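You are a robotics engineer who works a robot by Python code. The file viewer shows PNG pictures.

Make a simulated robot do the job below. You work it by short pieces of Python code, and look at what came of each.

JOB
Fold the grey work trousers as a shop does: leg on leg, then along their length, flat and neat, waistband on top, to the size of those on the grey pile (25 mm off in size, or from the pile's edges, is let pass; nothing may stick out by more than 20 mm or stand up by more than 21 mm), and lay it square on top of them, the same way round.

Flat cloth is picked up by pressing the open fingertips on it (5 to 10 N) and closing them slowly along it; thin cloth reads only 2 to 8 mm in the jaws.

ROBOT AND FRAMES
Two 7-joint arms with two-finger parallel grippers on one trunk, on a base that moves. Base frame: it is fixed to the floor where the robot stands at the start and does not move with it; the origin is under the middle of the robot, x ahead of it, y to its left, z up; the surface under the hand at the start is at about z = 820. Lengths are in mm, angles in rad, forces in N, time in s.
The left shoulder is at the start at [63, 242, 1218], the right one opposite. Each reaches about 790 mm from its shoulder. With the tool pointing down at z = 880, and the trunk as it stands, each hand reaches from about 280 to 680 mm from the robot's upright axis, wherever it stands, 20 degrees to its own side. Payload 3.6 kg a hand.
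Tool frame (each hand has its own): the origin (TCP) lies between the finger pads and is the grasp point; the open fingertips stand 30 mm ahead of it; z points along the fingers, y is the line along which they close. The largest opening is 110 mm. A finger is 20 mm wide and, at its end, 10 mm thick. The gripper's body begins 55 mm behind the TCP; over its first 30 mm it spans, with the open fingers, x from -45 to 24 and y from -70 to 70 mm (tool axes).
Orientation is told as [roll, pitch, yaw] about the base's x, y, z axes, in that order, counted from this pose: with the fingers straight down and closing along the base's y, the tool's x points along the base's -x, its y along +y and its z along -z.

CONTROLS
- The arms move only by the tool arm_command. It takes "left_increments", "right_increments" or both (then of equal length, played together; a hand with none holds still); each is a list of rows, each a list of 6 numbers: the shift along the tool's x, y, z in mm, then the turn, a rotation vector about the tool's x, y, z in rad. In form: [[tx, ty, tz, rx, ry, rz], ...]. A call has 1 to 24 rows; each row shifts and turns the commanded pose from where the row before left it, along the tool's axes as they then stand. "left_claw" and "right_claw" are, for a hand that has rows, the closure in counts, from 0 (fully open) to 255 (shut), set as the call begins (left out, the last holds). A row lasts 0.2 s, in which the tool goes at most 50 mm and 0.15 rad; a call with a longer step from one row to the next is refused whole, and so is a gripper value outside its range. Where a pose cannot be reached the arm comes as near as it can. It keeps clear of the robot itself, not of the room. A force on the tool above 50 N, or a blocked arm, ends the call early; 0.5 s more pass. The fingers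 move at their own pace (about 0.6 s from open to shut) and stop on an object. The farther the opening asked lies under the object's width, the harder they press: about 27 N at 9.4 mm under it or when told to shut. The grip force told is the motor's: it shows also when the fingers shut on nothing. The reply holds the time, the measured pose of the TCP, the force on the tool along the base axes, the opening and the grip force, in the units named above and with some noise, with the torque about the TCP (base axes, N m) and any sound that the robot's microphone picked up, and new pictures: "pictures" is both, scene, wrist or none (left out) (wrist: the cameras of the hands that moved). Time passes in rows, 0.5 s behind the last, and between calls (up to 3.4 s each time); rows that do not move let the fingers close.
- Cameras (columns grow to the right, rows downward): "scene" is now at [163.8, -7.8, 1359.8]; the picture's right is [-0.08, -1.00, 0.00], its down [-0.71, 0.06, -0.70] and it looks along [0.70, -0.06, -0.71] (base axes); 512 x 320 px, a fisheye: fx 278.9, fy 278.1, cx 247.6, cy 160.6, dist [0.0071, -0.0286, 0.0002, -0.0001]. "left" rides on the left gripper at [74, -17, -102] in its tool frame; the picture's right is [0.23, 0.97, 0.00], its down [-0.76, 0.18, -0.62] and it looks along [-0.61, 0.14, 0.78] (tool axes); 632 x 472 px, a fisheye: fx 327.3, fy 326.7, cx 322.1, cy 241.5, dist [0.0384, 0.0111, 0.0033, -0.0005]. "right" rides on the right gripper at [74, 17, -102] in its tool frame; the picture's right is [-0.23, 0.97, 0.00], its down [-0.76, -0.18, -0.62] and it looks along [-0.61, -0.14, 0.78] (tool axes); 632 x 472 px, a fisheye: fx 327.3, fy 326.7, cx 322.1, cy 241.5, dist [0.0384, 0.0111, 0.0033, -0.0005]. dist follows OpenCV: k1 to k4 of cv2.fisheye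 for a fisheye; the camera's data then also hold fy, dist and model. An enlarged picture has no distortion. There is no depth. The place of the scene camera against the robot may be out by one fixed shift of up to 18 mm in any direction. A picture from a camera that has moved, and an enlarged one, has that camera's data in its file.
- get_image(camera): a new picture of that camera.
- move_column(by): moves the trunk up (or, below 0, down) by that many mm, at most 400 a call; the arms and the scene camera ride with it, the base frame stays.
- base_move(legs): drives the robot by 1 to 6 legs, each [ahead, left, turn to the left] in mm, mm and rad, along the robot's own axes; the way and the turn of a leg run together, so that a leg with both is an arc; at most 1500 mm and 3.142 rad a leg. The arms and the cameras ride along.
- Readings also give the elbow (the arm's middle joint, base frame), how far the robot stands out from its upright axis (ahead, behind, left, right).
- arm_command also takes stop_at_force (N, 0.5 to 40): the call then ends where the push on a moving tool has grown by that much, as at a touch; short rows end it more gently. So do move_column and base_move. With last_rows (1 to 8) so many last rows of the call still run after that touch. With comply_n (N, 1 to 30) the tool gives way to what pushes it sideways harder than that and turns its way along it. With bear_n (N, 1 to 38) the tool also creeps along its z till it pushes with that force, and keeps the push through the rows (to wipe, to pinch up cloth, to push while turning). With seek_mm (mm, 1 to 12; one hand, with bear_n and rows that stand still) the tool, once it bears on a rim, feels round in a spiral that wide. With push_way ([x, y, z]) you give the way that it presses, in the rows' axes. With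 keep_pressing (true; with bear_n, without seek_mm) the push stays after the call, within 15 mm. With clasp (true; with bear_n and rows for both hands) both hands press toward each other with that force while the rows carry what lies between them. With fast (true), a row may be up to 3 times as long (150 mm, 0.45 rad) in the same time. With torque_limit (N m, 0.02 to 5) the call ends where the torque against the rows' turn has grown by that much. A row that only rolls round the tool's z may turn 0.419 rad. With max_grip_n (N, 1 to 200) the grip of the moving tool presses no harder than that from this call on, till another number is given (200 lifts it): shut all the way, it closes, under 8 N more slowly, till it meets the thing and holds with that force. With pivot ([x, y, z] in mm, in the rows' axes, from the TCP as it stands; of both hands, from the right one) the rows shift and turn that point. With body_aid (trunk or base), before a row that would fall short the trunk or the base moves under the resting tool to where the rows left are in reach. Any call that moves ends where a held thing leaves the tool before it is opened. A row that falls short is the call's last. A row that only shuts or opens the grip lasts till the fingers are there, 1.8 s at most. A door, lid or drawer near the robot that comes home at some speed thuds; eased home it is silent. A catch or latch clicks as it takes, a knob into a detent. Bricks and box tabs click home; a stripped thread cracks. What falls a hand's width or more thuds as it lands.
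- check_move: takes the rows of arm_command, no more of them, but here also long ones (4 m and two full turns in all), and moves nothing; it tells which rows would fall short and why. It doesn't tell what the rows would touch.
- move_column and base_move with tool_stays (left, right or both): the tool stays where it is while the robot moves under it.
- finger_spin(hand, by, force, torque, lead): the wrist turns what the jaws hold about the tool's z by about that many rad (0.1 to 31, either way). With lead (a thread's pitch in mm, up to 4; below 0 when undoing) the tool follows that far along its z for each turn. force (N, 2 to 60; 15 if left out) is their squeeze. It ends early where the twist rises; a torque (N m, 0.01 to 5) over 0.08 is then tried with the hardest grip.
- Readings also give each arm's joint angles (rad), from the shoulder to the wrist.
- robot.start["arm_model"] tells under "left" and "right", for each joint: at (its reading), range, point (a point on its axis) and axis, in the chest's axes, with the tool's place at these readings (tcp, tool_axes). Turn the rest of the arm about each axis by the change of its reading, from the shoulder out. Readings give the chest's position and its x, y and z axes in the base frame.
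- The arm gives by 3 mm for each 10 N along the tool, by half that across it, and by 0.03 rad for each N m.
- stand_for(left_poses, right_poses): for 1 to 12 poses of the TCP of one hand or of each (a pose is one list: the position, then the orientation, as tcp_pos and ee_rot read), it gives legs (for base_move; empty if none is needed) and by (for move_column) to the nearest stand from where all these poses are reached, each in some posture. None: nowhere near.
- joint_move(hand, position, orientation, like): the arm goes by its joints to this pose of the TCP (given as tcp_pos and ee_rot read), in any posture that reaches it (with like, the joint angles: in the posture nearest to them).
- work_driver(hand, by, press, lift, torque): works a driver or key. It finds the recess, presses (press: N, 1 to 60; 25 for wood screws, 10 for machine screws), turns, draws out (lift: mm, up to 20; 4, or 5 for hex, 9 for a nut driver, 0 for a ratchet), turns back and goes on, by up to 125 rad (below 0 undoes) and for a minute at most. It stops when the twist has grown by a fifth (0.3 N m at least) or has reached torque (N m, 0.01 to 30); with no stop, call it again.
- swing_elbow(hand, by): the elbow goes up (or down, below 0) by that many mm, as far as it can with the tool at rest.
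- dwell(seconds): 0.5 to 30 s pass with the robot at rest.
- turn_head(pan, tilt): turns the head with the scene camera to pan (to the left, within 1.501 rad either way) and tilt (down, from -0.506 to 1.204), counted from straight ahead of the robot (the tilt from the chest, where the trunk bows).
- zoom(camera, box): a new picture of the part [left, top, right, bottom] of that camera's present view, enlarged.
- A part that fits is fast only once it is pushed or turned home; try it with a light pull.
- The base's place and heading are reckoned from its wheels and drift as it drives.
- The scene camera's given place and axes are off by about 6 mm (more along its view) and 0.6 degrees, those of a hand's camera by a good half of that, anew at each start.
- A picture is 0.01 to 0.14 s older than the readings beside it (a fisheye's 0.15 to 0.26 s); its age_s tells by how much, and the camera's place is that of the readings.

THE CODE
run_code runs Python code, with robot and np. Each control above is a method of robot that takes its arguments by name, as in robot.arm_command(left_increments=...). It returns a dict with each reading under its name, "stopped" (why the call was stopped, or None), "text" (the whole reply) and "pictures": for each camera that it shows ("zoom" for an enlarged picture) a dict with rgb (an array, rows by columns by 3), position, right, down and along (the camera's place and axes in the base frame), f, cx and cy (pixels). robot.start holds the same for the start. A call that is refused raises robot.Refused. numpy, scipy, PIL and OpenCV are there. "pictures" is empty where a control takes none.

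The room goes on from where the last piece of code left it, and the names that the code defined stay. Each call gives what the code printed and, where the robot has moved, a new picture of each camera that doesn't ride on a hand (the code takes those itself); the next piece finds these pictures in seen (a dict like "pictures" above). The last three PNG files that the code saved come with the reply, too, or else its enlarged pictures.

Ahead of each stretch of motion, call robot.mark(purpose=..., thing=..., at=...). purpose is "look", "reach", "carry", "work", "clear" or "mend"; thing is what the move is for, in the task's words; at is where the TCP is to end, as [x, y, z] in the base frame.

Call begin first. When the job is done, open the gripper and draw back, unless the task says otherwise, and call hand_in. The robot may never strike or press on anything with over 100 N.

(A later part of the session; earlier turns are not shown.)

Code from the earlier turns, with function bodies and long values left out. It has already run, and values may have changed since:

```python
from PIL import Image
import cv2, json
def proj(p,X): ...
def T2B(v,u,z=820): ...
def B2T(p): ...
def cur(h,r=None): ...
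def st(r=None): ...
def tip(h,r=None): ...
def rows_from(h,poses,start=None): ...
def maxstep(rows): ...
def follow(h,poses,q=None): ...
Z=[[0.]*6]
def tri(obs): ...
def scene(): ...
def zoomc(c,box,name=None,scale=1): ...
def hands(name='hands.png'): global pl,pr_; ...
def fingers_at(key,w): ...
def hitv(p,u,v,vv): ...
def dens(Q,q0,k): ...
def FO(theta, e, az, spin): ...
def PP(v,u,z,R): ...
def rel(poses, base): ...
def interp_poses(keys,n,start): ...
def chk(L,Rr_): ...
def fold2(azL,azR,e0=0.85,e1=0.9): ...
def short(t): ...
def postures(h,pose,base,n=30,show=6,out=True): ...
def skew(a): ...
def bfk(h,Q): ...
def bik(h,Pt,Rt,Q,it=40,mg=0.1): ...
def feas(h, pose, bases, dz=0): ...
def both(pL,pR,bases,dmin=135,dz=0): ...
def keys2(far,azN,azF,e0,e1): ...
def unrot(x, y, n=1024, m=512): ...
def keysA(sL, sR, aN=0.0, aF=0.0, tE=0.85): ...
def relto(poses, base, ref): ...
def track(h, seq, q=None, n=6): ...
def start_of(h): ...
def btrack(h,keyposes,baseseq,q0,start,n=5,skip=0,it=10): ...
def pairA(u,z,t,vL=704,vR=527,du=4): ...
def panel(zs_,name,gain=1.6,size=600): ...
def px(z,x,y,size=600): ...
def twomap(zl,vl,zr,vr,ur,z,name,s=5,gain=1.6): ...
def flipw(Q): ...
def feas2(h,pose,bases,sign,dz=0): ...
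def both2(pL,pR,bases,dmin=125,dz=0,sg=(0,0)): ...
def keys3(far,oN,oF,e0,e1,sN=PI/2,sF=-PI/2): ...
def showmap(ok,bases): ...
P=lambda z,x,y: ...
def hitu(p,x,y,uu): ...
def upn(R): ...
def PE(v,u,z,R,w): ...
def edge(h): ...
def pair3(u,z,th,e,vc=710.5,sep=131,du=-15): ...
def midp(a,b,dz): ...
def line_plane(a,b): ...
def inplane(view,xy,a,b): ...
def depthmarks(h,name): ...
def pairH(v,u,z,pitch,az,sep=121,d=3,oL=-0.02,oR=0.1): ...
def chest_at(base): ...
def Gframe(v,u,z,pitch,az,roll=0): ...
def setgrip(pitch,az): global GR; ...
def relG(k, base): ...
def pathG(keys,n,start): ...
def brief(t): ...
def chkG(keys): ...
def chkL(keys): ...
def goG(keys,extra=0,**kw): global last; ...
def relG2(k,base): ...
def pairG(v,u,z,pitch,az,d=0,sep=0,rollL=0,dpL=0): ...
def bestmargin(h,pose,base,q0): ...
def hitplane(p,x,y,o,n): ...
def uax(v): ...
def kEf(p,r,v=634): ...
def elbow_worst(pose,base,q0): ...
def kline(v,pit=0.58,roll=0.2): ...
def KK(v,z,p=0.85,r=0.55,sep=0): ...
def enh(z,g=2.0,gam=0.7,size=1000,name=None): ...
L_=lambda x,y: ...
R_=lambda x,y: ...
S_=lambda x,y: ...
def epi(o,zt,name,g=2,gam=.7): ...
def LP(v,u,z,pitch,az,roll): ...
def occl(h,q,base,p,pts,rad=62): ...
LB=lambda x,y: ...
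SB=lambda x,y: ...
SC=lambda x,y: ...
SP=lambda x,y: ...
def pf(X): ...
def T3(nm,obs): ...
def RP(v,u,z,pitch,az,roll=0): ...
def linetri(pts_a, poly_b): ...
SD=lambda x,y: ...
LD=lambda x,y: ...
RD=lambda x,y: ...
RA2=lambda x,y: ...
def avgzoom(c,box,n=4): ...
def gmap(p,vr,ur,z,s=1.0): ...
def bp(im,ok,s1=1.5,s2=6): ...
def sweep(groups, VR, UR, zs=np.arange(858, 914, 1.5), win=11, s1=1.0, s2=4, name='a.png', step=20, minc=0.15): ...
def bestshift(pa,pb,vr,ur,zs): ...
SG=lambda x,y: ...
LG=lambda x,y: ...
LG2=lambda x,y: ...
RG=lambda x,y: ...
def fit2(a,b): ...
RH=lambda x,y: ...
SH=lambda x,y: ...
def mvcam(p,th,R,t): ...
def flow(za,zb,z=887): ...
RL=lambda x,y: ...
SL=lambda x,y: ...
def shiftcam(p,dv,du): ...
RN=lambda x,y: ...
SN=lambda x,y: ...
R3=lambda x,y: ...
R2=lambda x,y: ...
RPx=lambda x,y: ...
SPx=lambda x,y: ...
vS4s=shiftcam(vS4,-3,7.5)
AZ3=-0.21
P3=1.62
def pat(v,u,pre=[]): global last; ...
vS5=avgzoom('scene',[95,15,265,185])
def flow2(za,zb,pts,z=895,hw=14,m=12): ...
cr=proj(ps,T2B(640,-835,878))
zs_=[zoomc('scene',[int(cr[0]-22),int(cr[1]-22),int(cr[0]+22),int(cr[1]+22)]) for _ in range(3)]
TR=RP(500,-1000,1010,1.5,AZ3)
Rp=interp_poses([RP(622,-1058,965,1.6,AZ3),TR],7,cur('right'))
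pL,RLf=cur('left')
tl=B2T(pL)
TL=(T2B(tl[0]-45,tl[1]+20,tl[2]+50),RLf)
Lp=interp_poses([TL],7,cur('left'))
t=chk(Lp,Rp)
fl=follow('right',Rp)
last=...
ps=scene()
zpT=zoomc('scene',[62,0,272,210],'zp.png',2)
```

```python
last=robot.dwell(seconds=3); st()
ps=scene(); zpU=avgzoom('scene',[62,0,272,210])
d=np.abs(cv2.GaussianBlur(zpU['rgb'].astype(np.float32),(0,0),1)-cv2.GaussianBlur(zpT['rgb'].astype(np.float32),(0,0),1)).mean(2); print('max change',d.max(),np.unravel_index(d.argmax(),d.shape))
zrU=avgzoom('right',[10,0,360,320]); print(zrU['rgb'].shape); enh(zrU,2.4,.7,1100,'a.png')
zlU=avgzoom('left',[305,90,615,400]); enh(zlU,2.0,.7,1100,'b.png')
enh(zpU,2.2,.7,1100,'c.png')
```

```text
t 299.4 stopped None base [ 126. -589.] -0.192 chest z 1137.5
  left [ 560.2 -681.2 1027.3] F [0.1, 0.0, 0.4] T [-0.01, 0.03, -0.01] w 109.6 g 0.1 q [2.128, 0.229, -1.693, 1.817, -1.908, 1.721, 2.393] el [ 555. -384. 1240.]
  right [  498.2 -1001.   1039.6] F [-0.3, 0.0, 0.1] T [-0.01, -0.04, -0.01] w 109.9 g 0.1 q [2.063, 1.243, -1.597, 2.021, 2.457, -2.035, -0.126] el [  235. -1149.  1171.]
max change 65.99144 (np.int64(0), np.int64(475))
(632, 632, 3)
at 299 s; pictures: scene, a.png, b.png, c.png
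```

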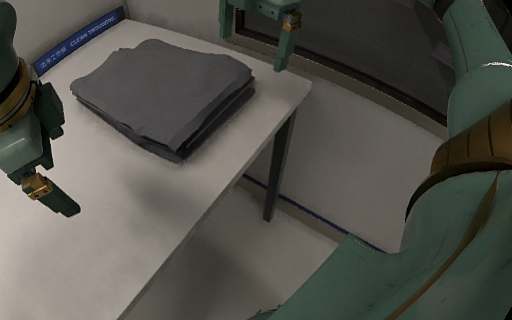

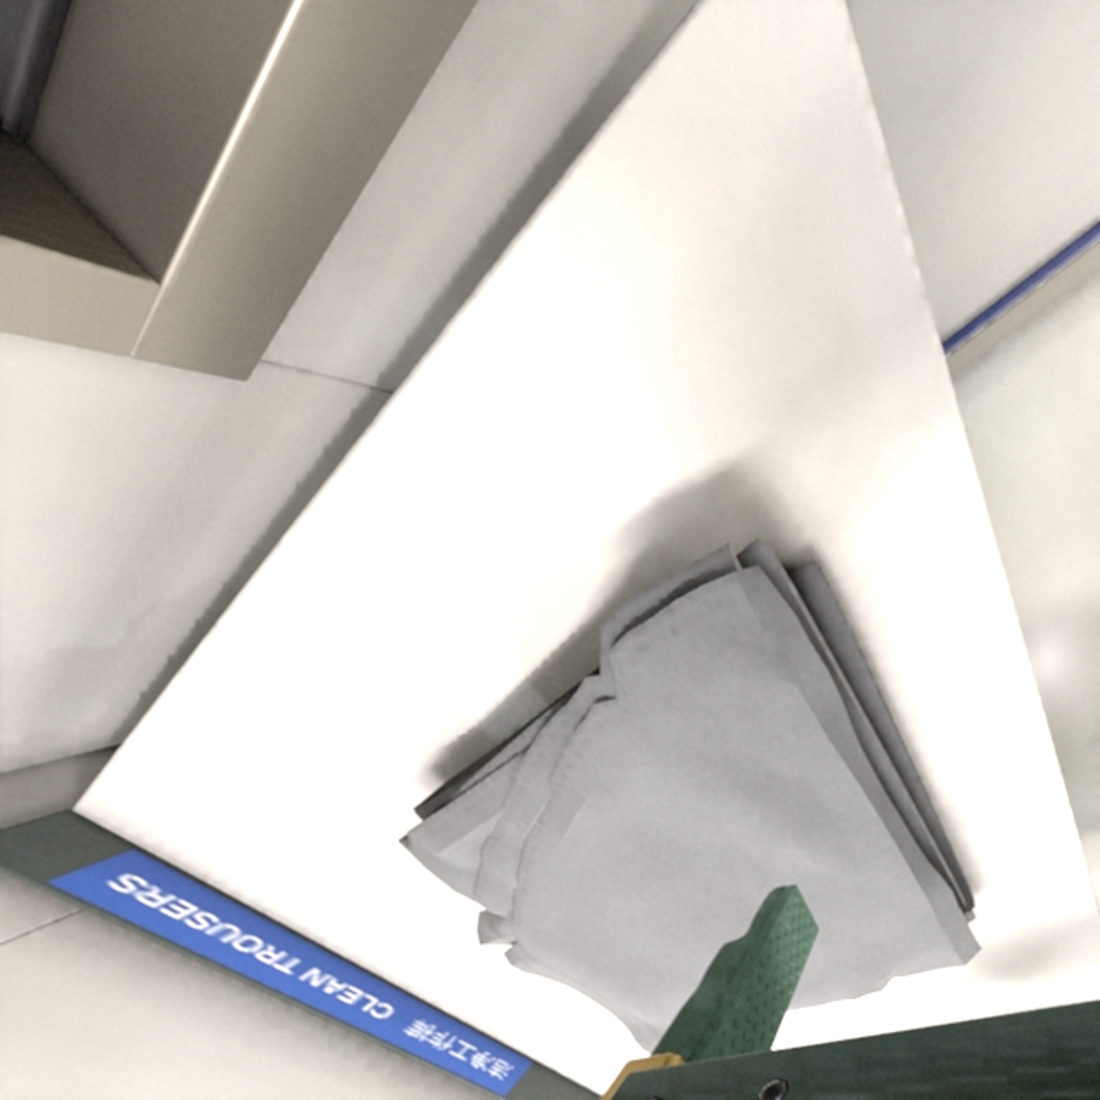

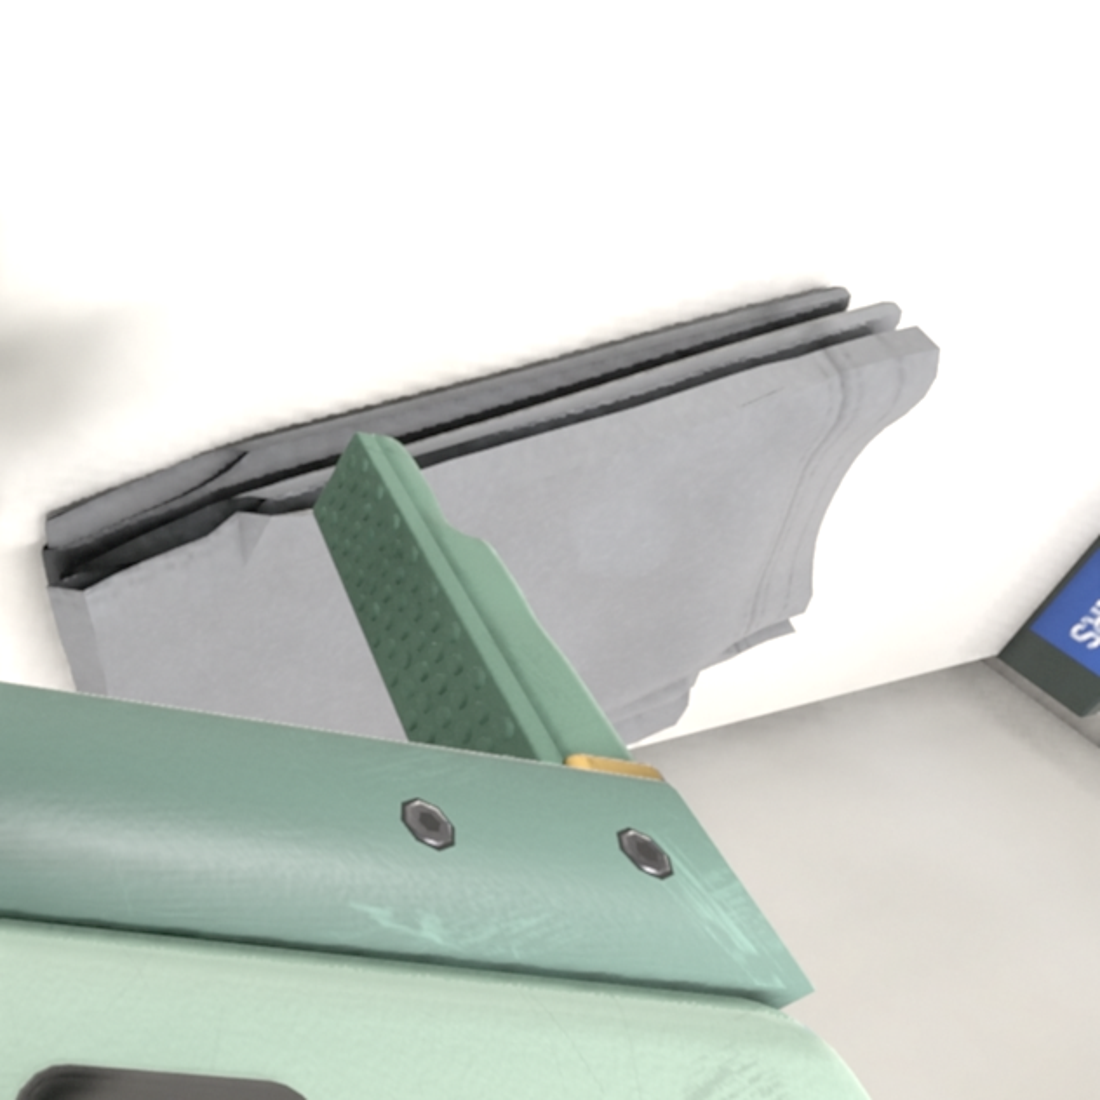

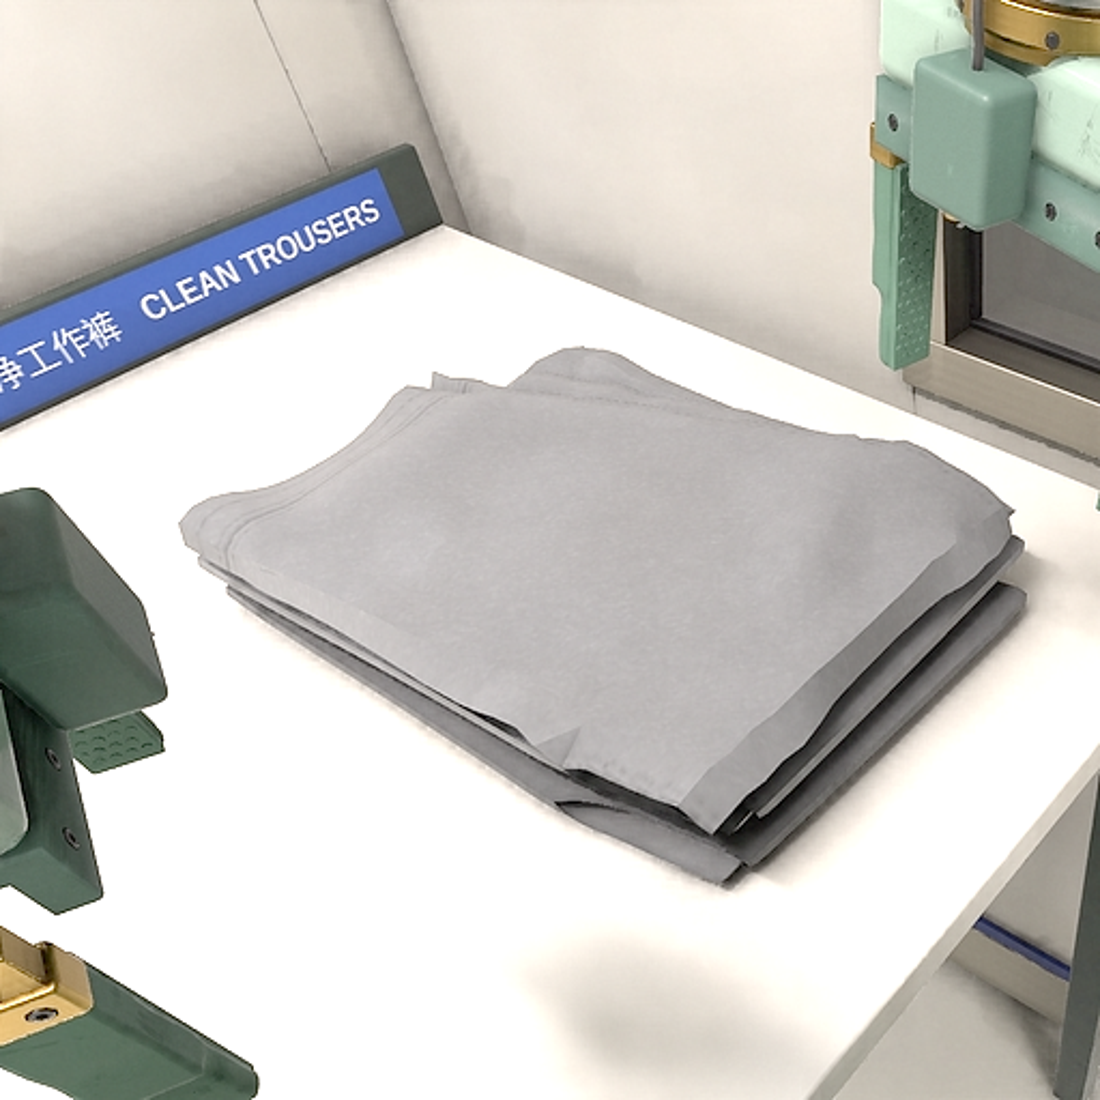

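```python
zU=shiftcam(zpU,-3,7.5)
RU=lambda x,y: px(zrU,x,y,1100); LU=lambda x,y: px(zlU,x,y,1100); SU=lambda x,y: px(zU,x,y,1100)
F={}
for nm,obs in [('my wbL nose',[LU(917,326),SU(186,545)]),('my wbL up',[LU(939,349),SU(179,524)]),('pile wbL',[LU(893,303),SU(197,558)]),('my wbR low',[LU(795,630),SU(434,372),RU(481,944)]),('my wbR top',[LU(806,611),SU(408,386),RU(512,963)]),('my B nose',[SU(581,346),RU(400,840)]),
  ('my AL nose',[LU(48,585),SU(712,834),RU(981,949)]),('my AL ridge',[LU(82,590),SU(678,808),RU(966,963)]),('my crotch',[LU(238,511),SU(564,769)]),('my AR under',[SU(1014,511),RU(728,544)]),('my AR nose',[SU(1011,534),RU(757,566)]),('pile AR',[SU(1023,541),RU(757,540)]),('pile low AR',[SU(1026,595),RU(812,560)]),('pile low AL',[LU(47,520),SU(722,885)]),('my r edge',[SU(906,441),RU(601,630)]),('my r edge top',[SU(906,441),RU(617,640)])]:
    X,r=tri(obs); F[nm]=X; print(f'{nm:14s}',X,r)
az=0.05; c_,s_=np.cos(az),np.sin(az)
for nm,X in F.items(): v,u=X[0]-745,X[1]+960; print(f'{nm:14s}',round(c_*v+s_*u),round(-s_*v+c_*u),round(X[2]))
vR5=[avgzoom('right',[20,100,240,320]),avgzoom('right',[120,0,360,280])]
print(bestshift(vR5[1],zU,(680,760),(-1030,-950),[887,889,891]))
H,Q=sweep([vR5,[zU],[zlU]],(540,950),(-1130,-810),name='a.png',win=8,minc=0.22,zs=np.arange(866,912,1.0))
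```

```text
my wbL nose    [ 917.2 -814.1  871.7] [0.8 0.8]
my wbL up      [ 914.7 -817.   884.9] [0.7 0.7]
pile wbL       [ 928.8 -816.6  853. ] [3. 3.]
my wbR low     [ 935.8 -995.5  881.9] [1.5 1.1 0.6]
my wbR top     [ 927.4 -972.5  886.2] [0.9 1.2 0.4]
my B nose      [  896.4 -1079.2   875.8] [0.8 0.8]
my AL nose     [ 548.7 -843.3  870.9] [1.9 2.4 1. ]
my AL ridge    [ 562.8 -840.8  881. ] [1.6 1.4 0.4]
my crotch      [ 636.4 -833.   863.6] [1.2 1.2]
my AR under    [  571.8 -1113.    872. ] [0.5 0.5]
my AR nose     [  566.9 -1103.    864.6] [0.9 0.9]
pile AR        [  564.1 -1111.3   855.9] [1. 1.]
pile low AR    [  551.  -1097.4   831.8] [0.9 0.9]
pile low AL    [ 554.9 -845.3  823.6] [2.3 2.3]
my r edge      [  644.9 -1109.5   888.3] [1.8 1.8]
my r edge top  [  638.4 -1103.    893.5] [2.7 2.7]
my wbL nose    179 137 872
my wbL up      177 134 885
pile wbL       191 134 853
my wbR low     189 -45 882
my wbR top     182 -22 886
my B nose      145 -127 876
my AL nose     -190 126 871
my AL ridge    -176 128 881
my crotch      -102 132 864
my AR under    -181 -144 872
my AR nose     -185 -134 865
pile AR        -188 -142 856
pile low AR    -201 -128 832
pile low AL    -184 124 824
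my r edge      -107 -144 888
my r edge top  -114 -137 894
[(887, 0.75, np.int64(0), np.int64(-2)), (889, 0.73, np.int64(0), np.int64(1)), (891, 0.72, np.int64(0), np.int64(3))]
at 299 s; pictures: a.png
```

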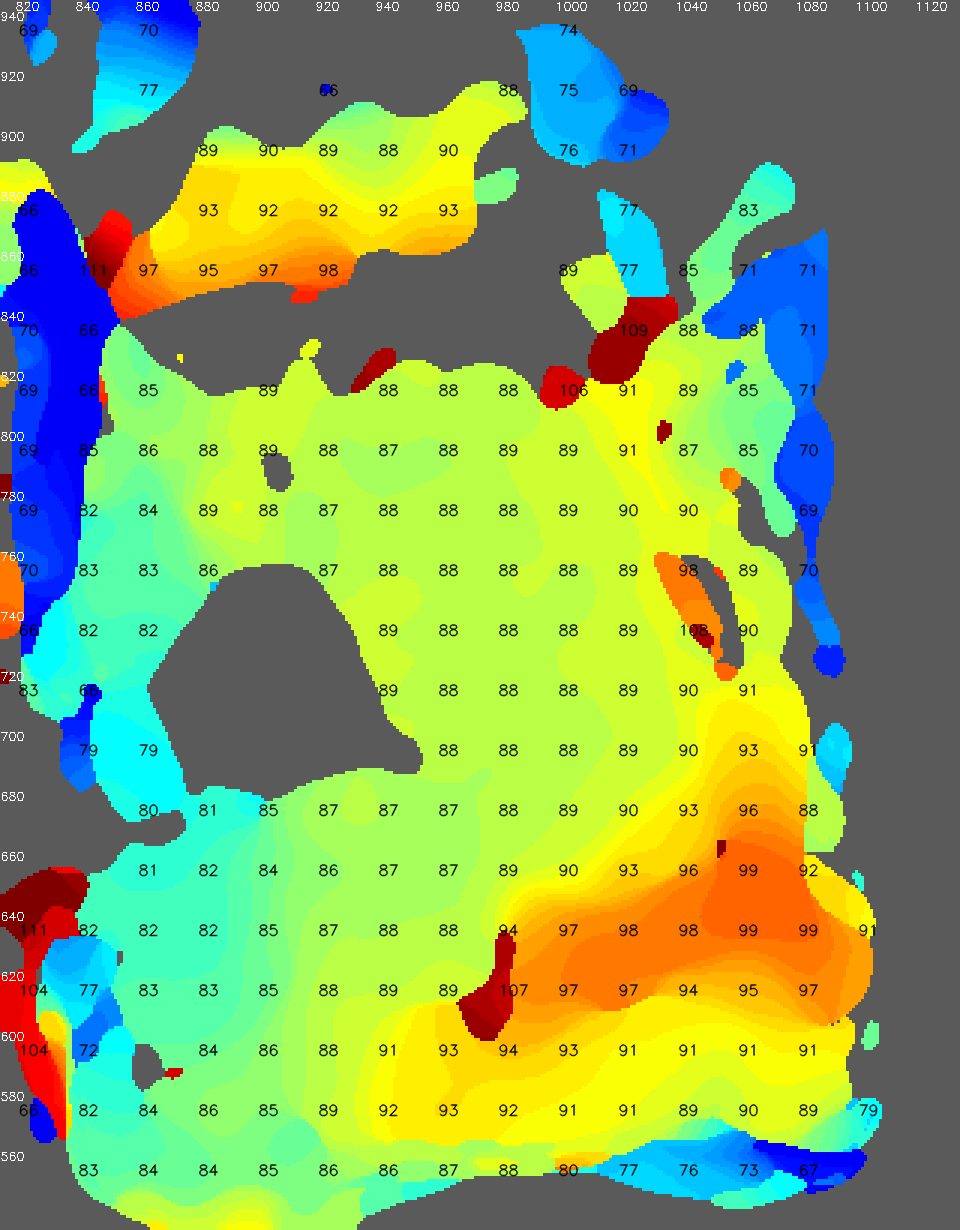

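Request:
hand_in()

```text
Handed in.
```

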